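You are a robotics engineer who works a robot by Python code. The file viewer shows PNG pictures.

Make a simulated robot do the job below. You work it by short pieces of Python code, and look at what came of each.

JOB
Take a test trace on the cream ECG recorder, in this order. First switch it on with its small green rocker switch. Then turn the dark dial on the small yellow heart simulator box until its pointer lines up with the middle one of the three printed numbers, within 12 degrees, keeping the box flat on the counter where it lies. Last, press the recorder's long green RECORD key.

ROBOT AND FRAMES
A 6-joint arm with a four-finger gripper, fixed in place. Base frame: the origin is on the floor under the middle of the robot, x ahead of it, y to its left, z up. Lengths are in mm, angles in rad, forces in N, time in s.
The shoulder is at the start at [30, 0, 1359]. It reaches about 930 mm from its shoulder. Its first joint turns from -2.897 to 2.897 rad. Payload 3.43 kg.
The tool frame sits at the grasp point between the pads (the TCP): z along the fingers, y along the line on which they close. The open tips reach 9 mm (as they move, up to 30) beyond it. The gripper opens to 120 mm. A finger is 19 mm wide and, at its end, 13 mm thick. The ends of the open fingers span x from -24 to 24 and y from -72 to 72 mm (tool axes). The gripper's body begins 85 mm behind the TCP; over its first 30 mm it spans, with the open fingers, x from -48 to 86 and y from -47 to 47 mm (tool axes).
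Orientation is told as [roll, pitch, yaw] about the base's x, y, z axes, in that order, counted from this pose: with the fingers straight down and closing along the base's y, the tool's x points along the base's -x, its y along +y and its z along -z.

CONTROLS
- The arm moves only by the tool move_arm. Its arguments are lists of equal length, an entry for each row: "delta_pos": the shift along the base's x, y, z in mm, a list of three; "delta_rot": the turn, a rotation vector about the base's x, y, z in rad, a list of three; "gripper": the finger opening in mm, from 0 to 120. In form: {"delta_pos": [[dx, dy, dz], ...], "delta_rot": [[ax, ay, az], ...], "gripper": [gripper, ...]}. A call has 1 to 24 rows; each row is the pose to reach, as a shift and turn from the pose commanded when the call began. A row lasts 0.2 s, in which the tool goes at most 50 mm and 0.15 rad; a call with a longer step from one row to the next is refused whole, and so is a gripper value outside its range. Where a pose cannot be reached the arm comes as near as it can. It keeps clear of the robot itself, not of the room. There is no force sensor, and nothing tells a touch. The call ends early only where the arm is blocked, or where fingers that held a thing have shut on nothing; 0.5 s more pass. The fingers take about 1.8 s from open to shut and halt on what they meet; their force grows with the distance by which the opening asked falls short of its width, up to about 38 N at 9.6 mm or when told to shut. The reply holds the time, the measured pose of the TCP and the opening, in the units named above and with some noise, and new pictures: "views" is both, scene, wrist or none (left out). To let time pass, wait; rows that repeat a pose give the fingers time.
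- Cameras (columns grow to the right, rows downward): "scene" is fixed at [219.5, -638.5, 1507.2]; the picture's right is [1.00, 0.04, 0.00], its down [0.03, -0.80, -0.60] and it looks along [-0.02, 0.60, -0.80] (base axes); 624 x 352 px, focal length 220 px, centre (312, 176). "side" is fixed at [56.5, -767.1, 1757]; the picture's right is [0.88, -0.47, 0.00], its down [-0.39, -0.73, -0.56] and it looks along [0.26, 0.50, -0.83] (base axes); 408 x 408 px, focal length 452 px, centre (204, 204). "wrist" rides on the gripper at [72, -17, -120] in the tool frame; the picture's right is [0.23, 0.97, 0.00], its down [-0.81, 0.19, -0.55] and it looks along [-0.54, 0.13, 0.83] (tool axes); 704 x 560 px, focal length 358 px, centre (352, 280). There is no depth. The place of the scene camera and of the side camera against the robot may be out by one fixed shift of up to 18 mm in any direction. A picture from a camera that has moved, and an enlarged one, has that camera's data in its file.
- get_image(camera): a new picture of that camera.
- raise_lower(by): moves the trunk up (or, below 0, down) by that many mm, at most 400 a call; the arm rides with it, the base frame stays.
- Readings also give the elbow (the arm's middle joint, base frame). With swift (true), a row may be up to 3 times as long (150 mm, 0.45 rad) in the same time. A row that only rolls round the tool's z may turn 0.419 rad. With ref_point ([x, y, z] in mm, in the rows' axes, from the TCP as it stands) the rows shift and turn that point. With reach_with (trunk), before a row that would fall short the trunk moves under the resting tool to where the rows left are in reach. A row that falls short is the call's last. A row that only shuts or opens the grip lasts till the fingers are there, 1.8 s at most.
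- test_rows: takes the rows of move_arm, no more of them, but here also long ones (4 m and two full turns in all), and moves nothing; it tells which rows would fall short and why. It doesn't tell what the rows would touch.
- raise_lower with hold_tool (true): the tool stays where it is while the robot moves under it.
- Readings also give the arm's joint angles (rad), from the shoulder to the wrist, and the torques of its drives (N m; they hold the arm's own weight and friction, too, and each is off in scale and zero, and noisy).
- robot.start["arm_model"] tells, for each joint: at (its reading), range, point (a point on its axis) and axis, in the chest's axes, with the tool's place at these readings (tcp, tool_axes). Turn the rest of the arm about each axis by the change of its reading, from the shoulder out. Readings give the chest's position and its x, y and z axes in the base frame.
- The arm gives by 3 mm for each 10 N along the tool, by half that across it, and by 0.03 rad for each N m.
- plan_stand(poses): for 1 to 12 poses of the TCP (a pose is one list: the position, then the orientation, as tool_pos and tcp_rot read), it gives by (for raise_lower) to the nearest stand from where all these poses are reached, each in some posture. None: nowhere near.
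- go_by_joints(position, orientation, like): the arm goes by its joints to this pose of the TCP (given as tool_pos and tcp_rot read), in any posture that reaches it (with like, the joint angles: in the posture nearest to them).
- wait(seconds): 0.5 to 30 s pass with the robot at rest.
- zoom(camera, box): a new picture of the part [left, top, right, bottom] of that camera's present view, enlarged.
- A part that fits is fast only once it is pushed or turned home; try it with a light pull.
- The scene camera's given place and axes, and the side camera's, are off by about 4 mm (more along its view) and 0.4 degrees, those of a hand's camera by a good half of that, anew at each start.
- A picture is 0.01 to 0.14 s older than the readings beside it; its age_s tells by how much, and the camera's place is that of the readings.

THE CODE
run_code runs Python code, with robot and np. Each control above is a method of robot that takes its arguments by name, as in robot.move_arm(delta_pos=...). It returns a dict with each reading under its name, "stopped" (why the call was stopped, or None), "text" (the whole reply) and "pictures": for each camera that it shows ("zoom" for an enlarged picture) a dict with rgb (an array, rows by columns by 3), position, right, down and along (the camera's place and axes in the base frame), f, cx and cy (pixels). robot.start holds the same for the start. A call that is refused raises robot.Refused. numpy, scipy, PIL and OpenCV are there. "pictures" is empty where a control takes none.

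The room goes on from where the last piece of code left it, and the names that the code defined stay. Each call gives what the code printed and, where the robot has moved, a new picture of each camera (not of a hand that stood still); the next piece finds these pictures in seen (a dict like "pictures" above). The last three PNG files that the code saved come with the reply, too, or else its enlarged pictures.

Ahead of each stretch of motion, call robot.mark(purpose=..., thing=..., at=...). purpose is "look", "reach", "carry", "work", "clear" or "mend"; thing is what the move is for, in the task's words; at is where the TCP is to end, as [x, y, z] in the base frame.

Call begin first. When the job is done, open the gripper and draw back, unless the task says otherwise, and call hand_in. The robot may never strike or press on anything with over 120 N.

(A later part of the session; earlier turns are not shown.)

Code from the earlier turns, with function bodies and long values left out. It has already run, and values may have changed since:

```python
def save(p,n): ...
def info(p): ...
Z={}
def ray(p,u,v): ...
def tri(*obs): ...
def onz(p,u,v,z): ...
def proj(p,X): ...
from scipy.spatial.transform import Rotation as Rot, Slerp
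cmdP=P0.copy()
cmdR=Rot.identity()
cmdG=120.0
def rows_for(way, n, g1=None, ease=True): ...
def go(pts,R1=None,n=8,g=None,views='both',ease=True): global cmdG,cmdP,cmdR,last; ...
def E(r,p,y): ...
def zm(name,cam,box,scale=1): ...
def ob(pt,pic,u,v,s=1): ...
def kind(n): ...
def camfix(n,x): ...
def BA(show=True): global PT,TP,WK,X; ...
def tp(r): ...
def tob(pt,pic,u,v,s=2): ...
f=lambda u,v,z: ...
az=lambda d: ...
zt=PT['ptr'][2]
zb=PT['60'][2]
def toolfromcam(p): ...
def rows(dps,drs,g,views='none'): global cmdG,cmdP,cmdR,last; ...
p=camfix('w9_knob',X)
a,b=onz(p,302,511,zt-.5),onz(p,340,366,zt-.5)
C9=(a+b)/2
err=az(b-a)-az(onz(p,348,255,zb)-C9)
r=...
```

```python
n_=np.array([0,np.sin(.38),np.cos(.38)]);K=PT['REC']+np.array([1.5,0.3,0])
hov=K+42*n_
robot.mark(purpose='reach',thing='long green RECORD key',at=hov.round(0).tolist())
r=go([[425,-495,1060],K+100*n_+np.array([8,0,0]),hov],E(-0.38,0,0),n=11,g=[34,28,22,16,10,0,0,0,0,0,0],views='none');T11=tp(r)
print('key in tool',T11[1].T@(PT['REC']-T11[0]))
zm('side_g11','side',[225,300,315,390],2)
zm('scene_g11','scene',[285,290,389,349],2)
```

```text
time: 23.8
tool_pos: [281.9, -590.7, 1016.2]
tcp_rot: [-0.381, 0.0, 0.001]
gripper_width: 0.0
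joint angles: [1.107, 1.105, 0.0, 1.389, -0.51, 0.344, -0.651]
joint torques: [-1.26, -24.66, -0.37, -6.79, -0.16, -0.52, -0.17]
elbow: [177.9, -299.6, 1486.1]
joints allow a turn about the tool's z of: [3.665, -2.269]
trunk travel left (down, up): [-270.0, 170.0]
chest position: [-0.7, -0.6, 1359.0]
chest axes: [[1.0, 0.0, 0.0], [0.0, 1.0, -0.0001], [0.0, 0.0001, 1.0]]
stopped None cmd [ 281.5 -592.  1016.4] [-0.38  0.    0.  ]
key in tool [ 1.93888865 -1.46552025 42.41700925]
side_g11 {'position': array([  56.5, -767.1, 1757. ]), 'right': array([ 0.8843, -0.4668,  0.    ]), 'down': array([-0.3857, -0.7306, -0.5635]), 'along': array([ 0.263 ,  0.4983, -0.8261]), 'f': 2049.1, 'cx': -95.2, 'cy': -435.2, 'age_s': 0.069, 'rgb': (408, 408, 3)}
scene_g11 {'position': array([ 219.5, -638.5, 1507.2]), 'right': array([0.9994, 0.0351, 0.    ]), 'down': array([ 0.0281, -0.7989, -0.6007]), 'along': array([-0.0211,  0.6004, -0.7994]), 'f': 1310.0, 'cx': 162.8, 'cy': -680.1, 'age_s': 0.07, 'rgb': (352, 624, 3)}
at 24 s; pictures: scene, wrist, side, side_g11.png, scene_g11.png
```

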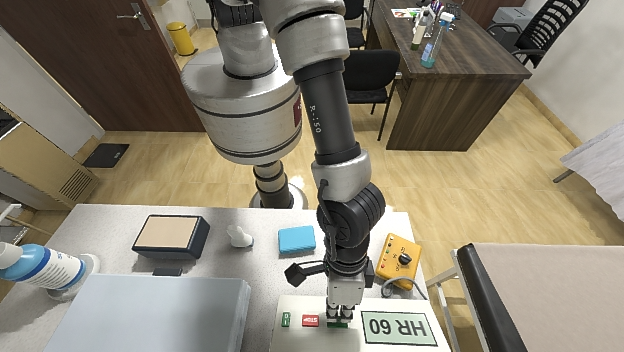

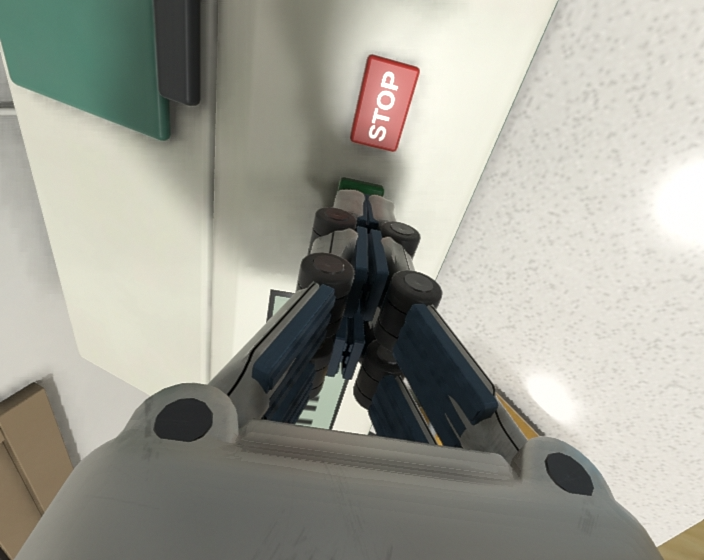

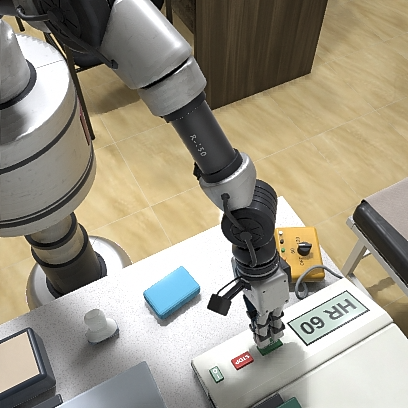

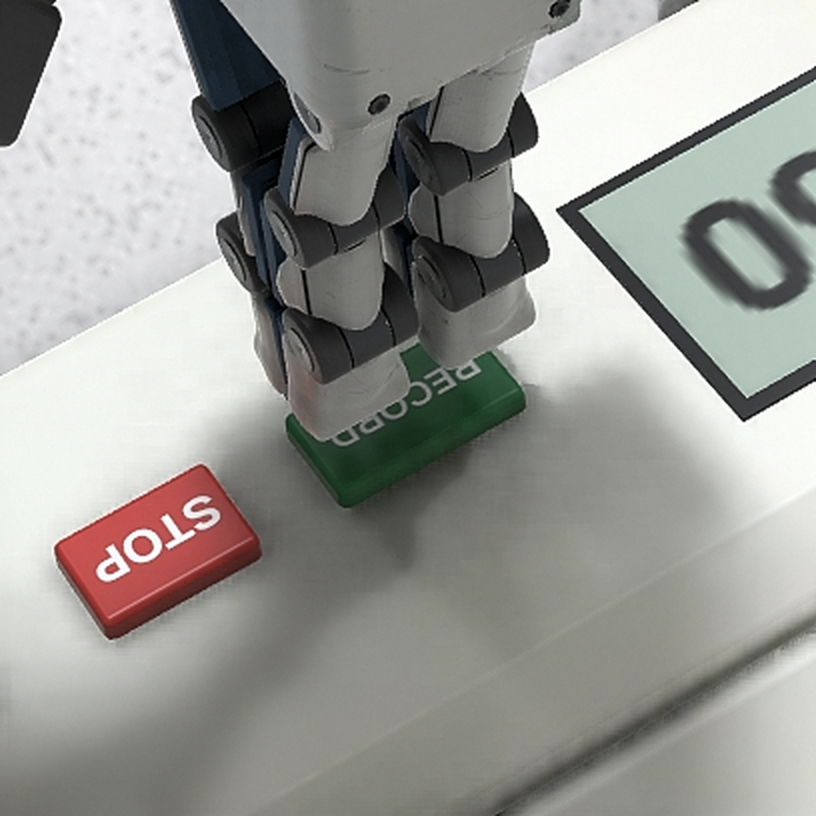

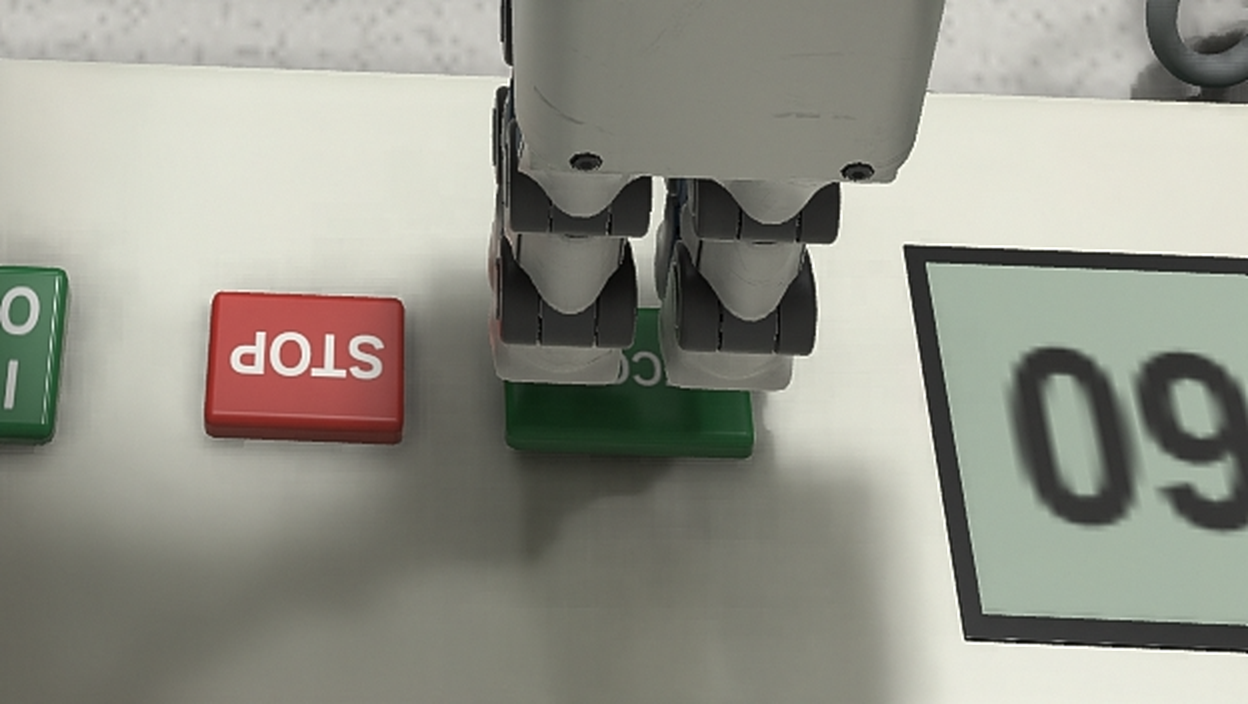

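```python
tq0=np.array(last['joint torques'])
tgt=cmdP+T11[1]@np.array([0.8,-1.0,20])
robot.mark(purpose='work',thing='long green RECORD key',at=tgt.round(0).tolist())
r=go(tgt,n=5,views='none');T12=tp(r);print('moved',T11[1].T@(T12[0]-T11[0]),'dtq',np.array(r['joint torques'])-tq0)
zm('side_g12','side',[225,280,385,408],2)
```

```text
time: 25.1
tool_pos: [281.7, -601.0, 999.7]
tcp_rot: [-0.381, 0.001, -0.001]
gripper_width: 0.0
joint angles: [1.112, 1.161, 0.0, 1.328, -0.501, 0.349, -0.667]
joint torques: [-0.53, -23.41, 0.48, -7.43, -0.12, -0.68, -0.18]
elbow: [178.3, -303.1, 1467.5]
joints allow a turn about the tool's z of: [3.665, -2.269]
trunk travel left (down, up): [-270.0, 170.0]
chest position: [-0.2, -0.8, 1360.3]
chest axes: [[1.0, 0.0, 0.0001], [0.0, 1.0, -0.0005], [-0.0001, 0.0005, 1.0]]
stopped None cmd [ 280.7 -600.3  998.2] [-0.38  0.    0.  ]
moved [ 0.2102999  -3.4257224  19.14680652] dtq [ 0.73  1.25  0.85 -0.64  0.04 -0.16 -0.01]
side_g12 {'position': array([  56.5, -767.1, 1757. ]), 'right': array([ 0.8843, -0.4668,  0.    ]), 'down': array([-0.3857, -0.7306, -0.5635]), 'along': array([ 0.263 ,  0.4983, -0.8261]), 'f': 1152.6, 'cx': -53.5, 'cy': -112.2, 'age_s': 0.115, 'rgb': (408, 408, 3)}
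at 25 s; pictures: scene, wrist, side, side_g12.png
```

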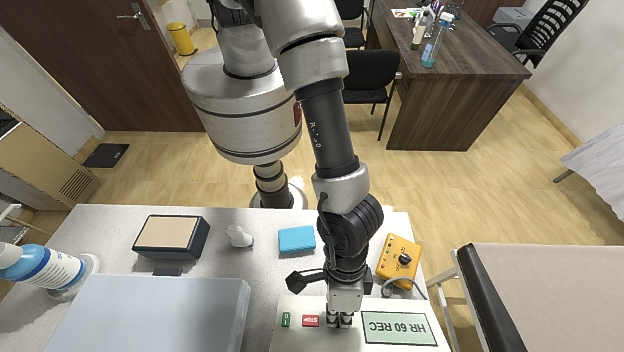

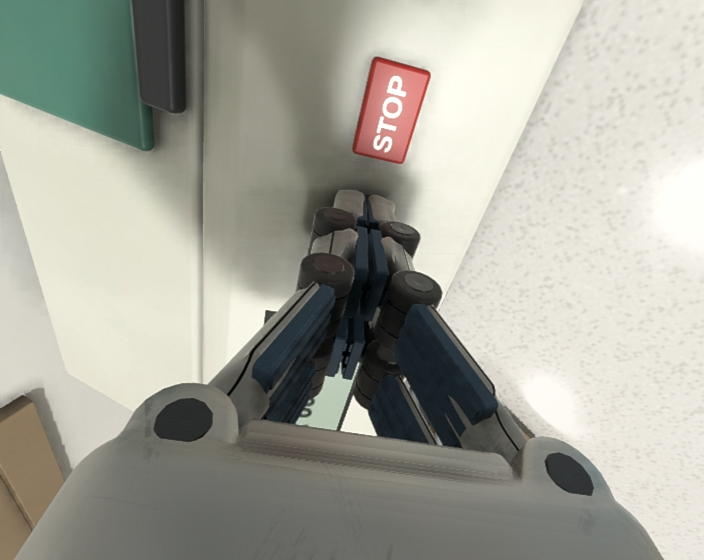

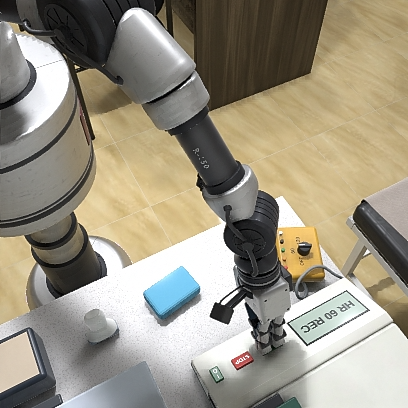

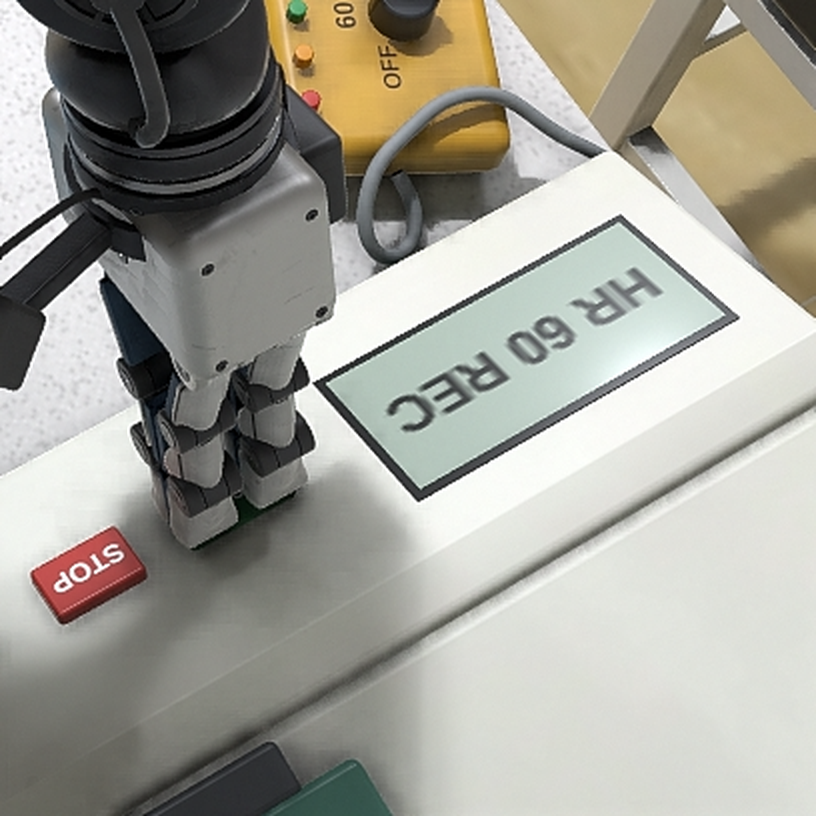

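```python
tgt=cmdP+np.array([0,110,150])
robot.mark(purpose='clear',thing='long green RECORD key',at=tgt.round(0).tolist())
r=go([cmdP+90*n_,tgt],n=10,g=[0,0,20,40,60,80,100,120,120,120],views='none')
zm('side_end','side',[190,210,400,408],2)
zm('side_endknob','side',[262,215,342,295],2)
zm('scene_end','scene',[265,280,445,352],2)
```

```text
time: 27.5
tool_pos: [281.1, -491.1, 1149.3]
tcp_rot: [-0.381, 0.001, 0.003]
gripper_width: 120.0
joint angles: [1.011, 0.653, 0.0, 1.843, -0.565, 0.375, -0.511]
joint torques: [-0.76, -20.0, 0.12, -7.13, -0.14, -0.26, -0.23]
elbow: [159.1, -205.4, 1618.0]
joints allow a turn about the tool's z of: [3.491, -2.443]
trunk travel left (down, up): [-270.0, 170.0]
chest position: [0.4, -0.6, 1359.4]
chest axes: [[1.0, 0.0, -0.0001], [0.0, 1.0, 0.0002], [0.0001, -0.0002, 1.0]]
stopped None cmd [ 280.7 -490.3 1148.2] [-0.38  0.    0.  ]
side_end {'position': array([  56.5, -767.1, 1757. ]), 'right': array([ 0.8843, -0.4668,  0.    ]), 'down': array([-0.3857, -0.7306, -0.5635]), 'along': array([ 0.263 ,  0.4983, -0.8261]), 'f': 878.2, 'cx': 27.2, 'cy': 11.7, 'age_s': 0.088, 'rgb': (408, 408, 3)}
side_endknob {'position': array([  56.5, -767.1, 1757. ]), 'right': array([ 0.8843, -0.4668,  0.    ]), 'down': array([-0.3857, -0.7306, -0.5635]), 'along': array([ 0.263 ,  0.4983, -0.8261]), 'f': 2305.2, 'cx': -295.8, 'cy': -56.1, 'age_s': 0.088, 'rgb': (408, 408, 3)}
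scene_end {'position': array([ 219.5, -638.5, 1507.2]), 'right': array([0.9994, 0.0351, 0.    ]), 'down': array([ 0.0281, -0.7989, -0.6007]), 'along': array([-0.0211,  0.6004, -0.7994]), 'f': 761.2, 'cx': 162.9, 'cy': -258.1, 'age_s': 0.088, 'rgb': (352, 624, 3)}
at 28 s; pictures: scene, wrist, side, side_end.png, side_endknob.png, scene_end.png
```

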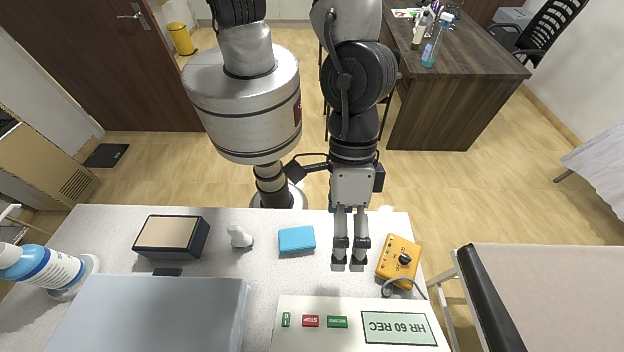

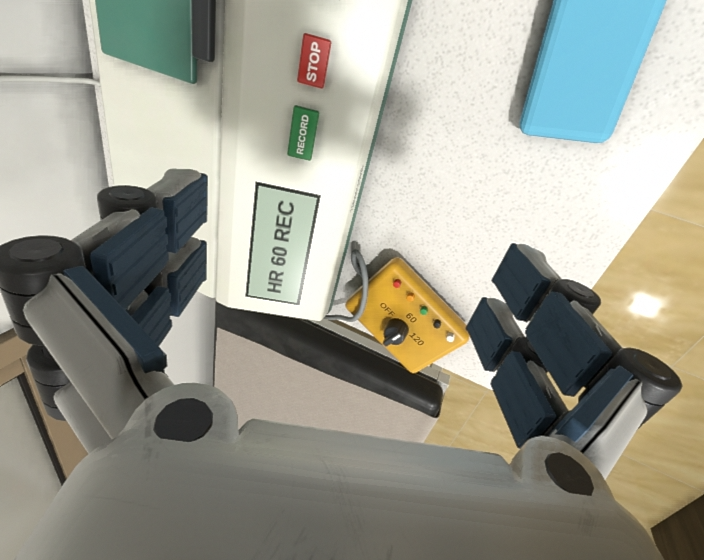

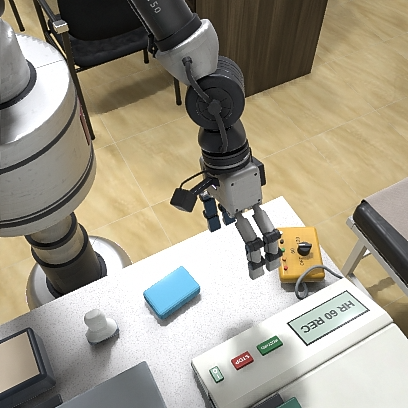

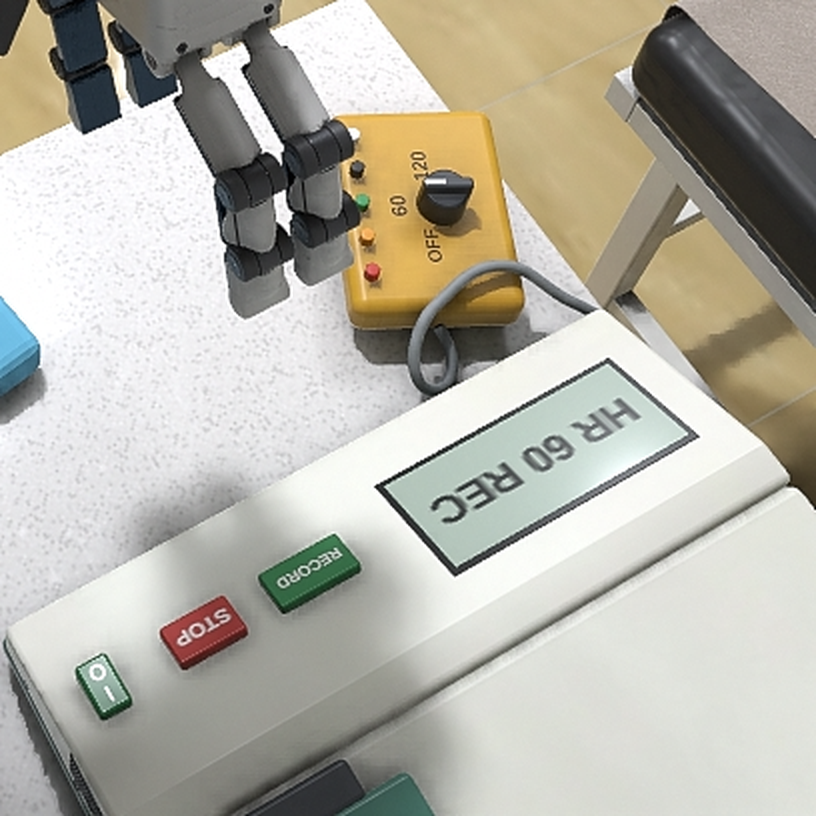

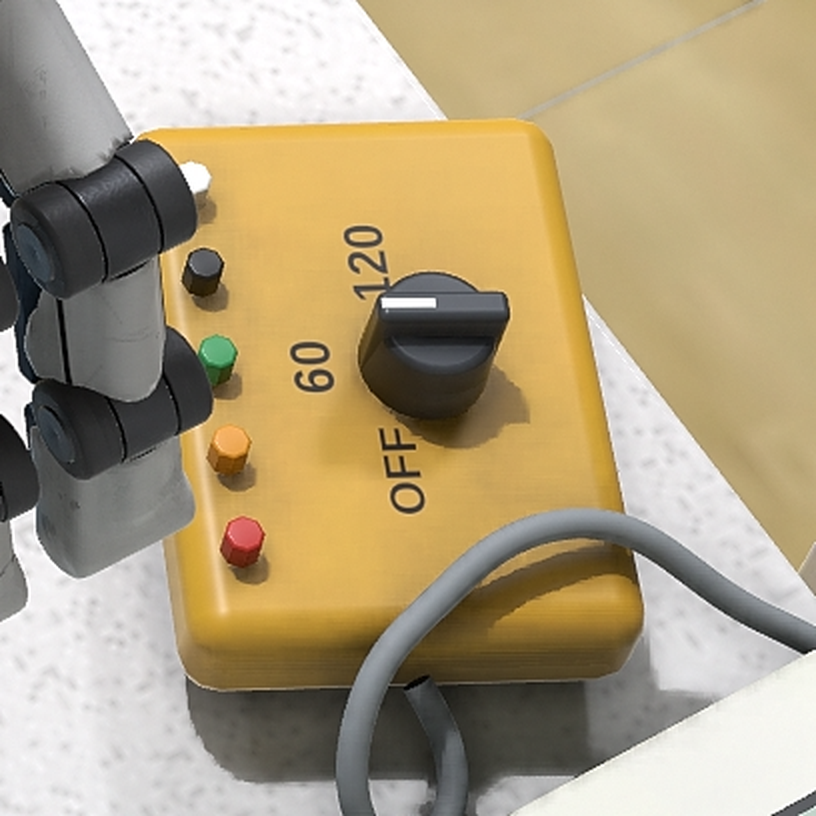

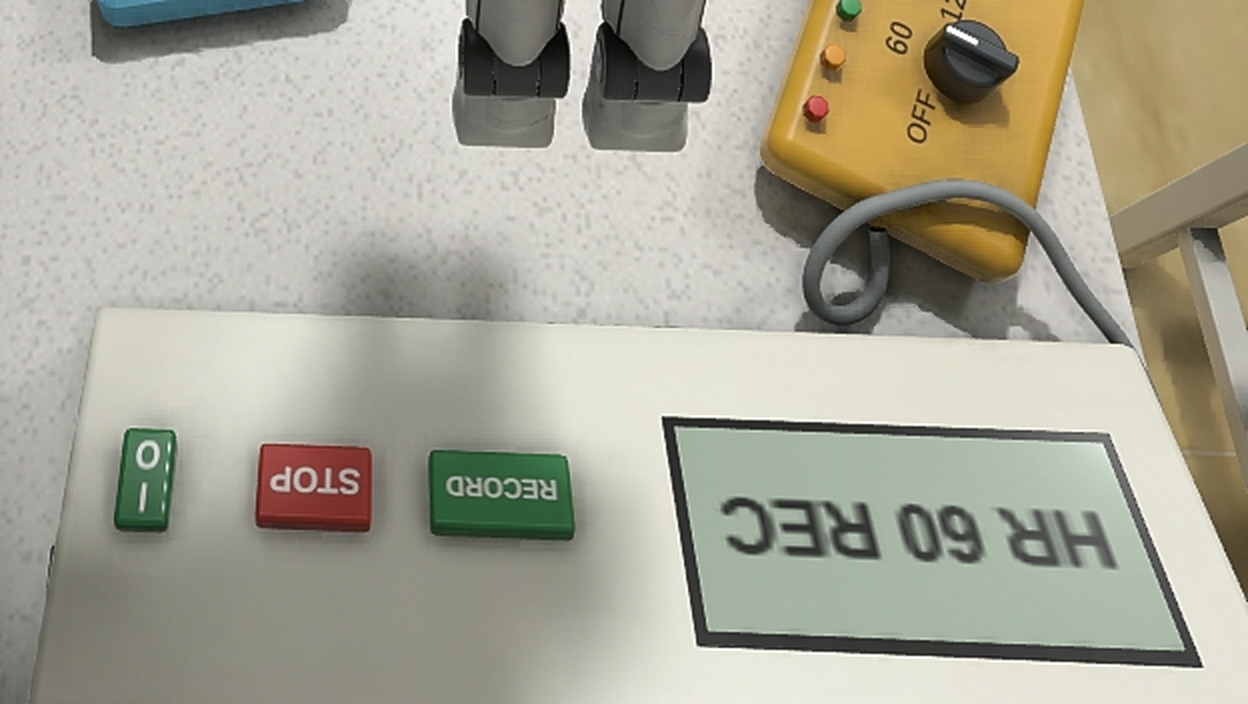

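Request:
hand_in()

```text
Handed in.
```

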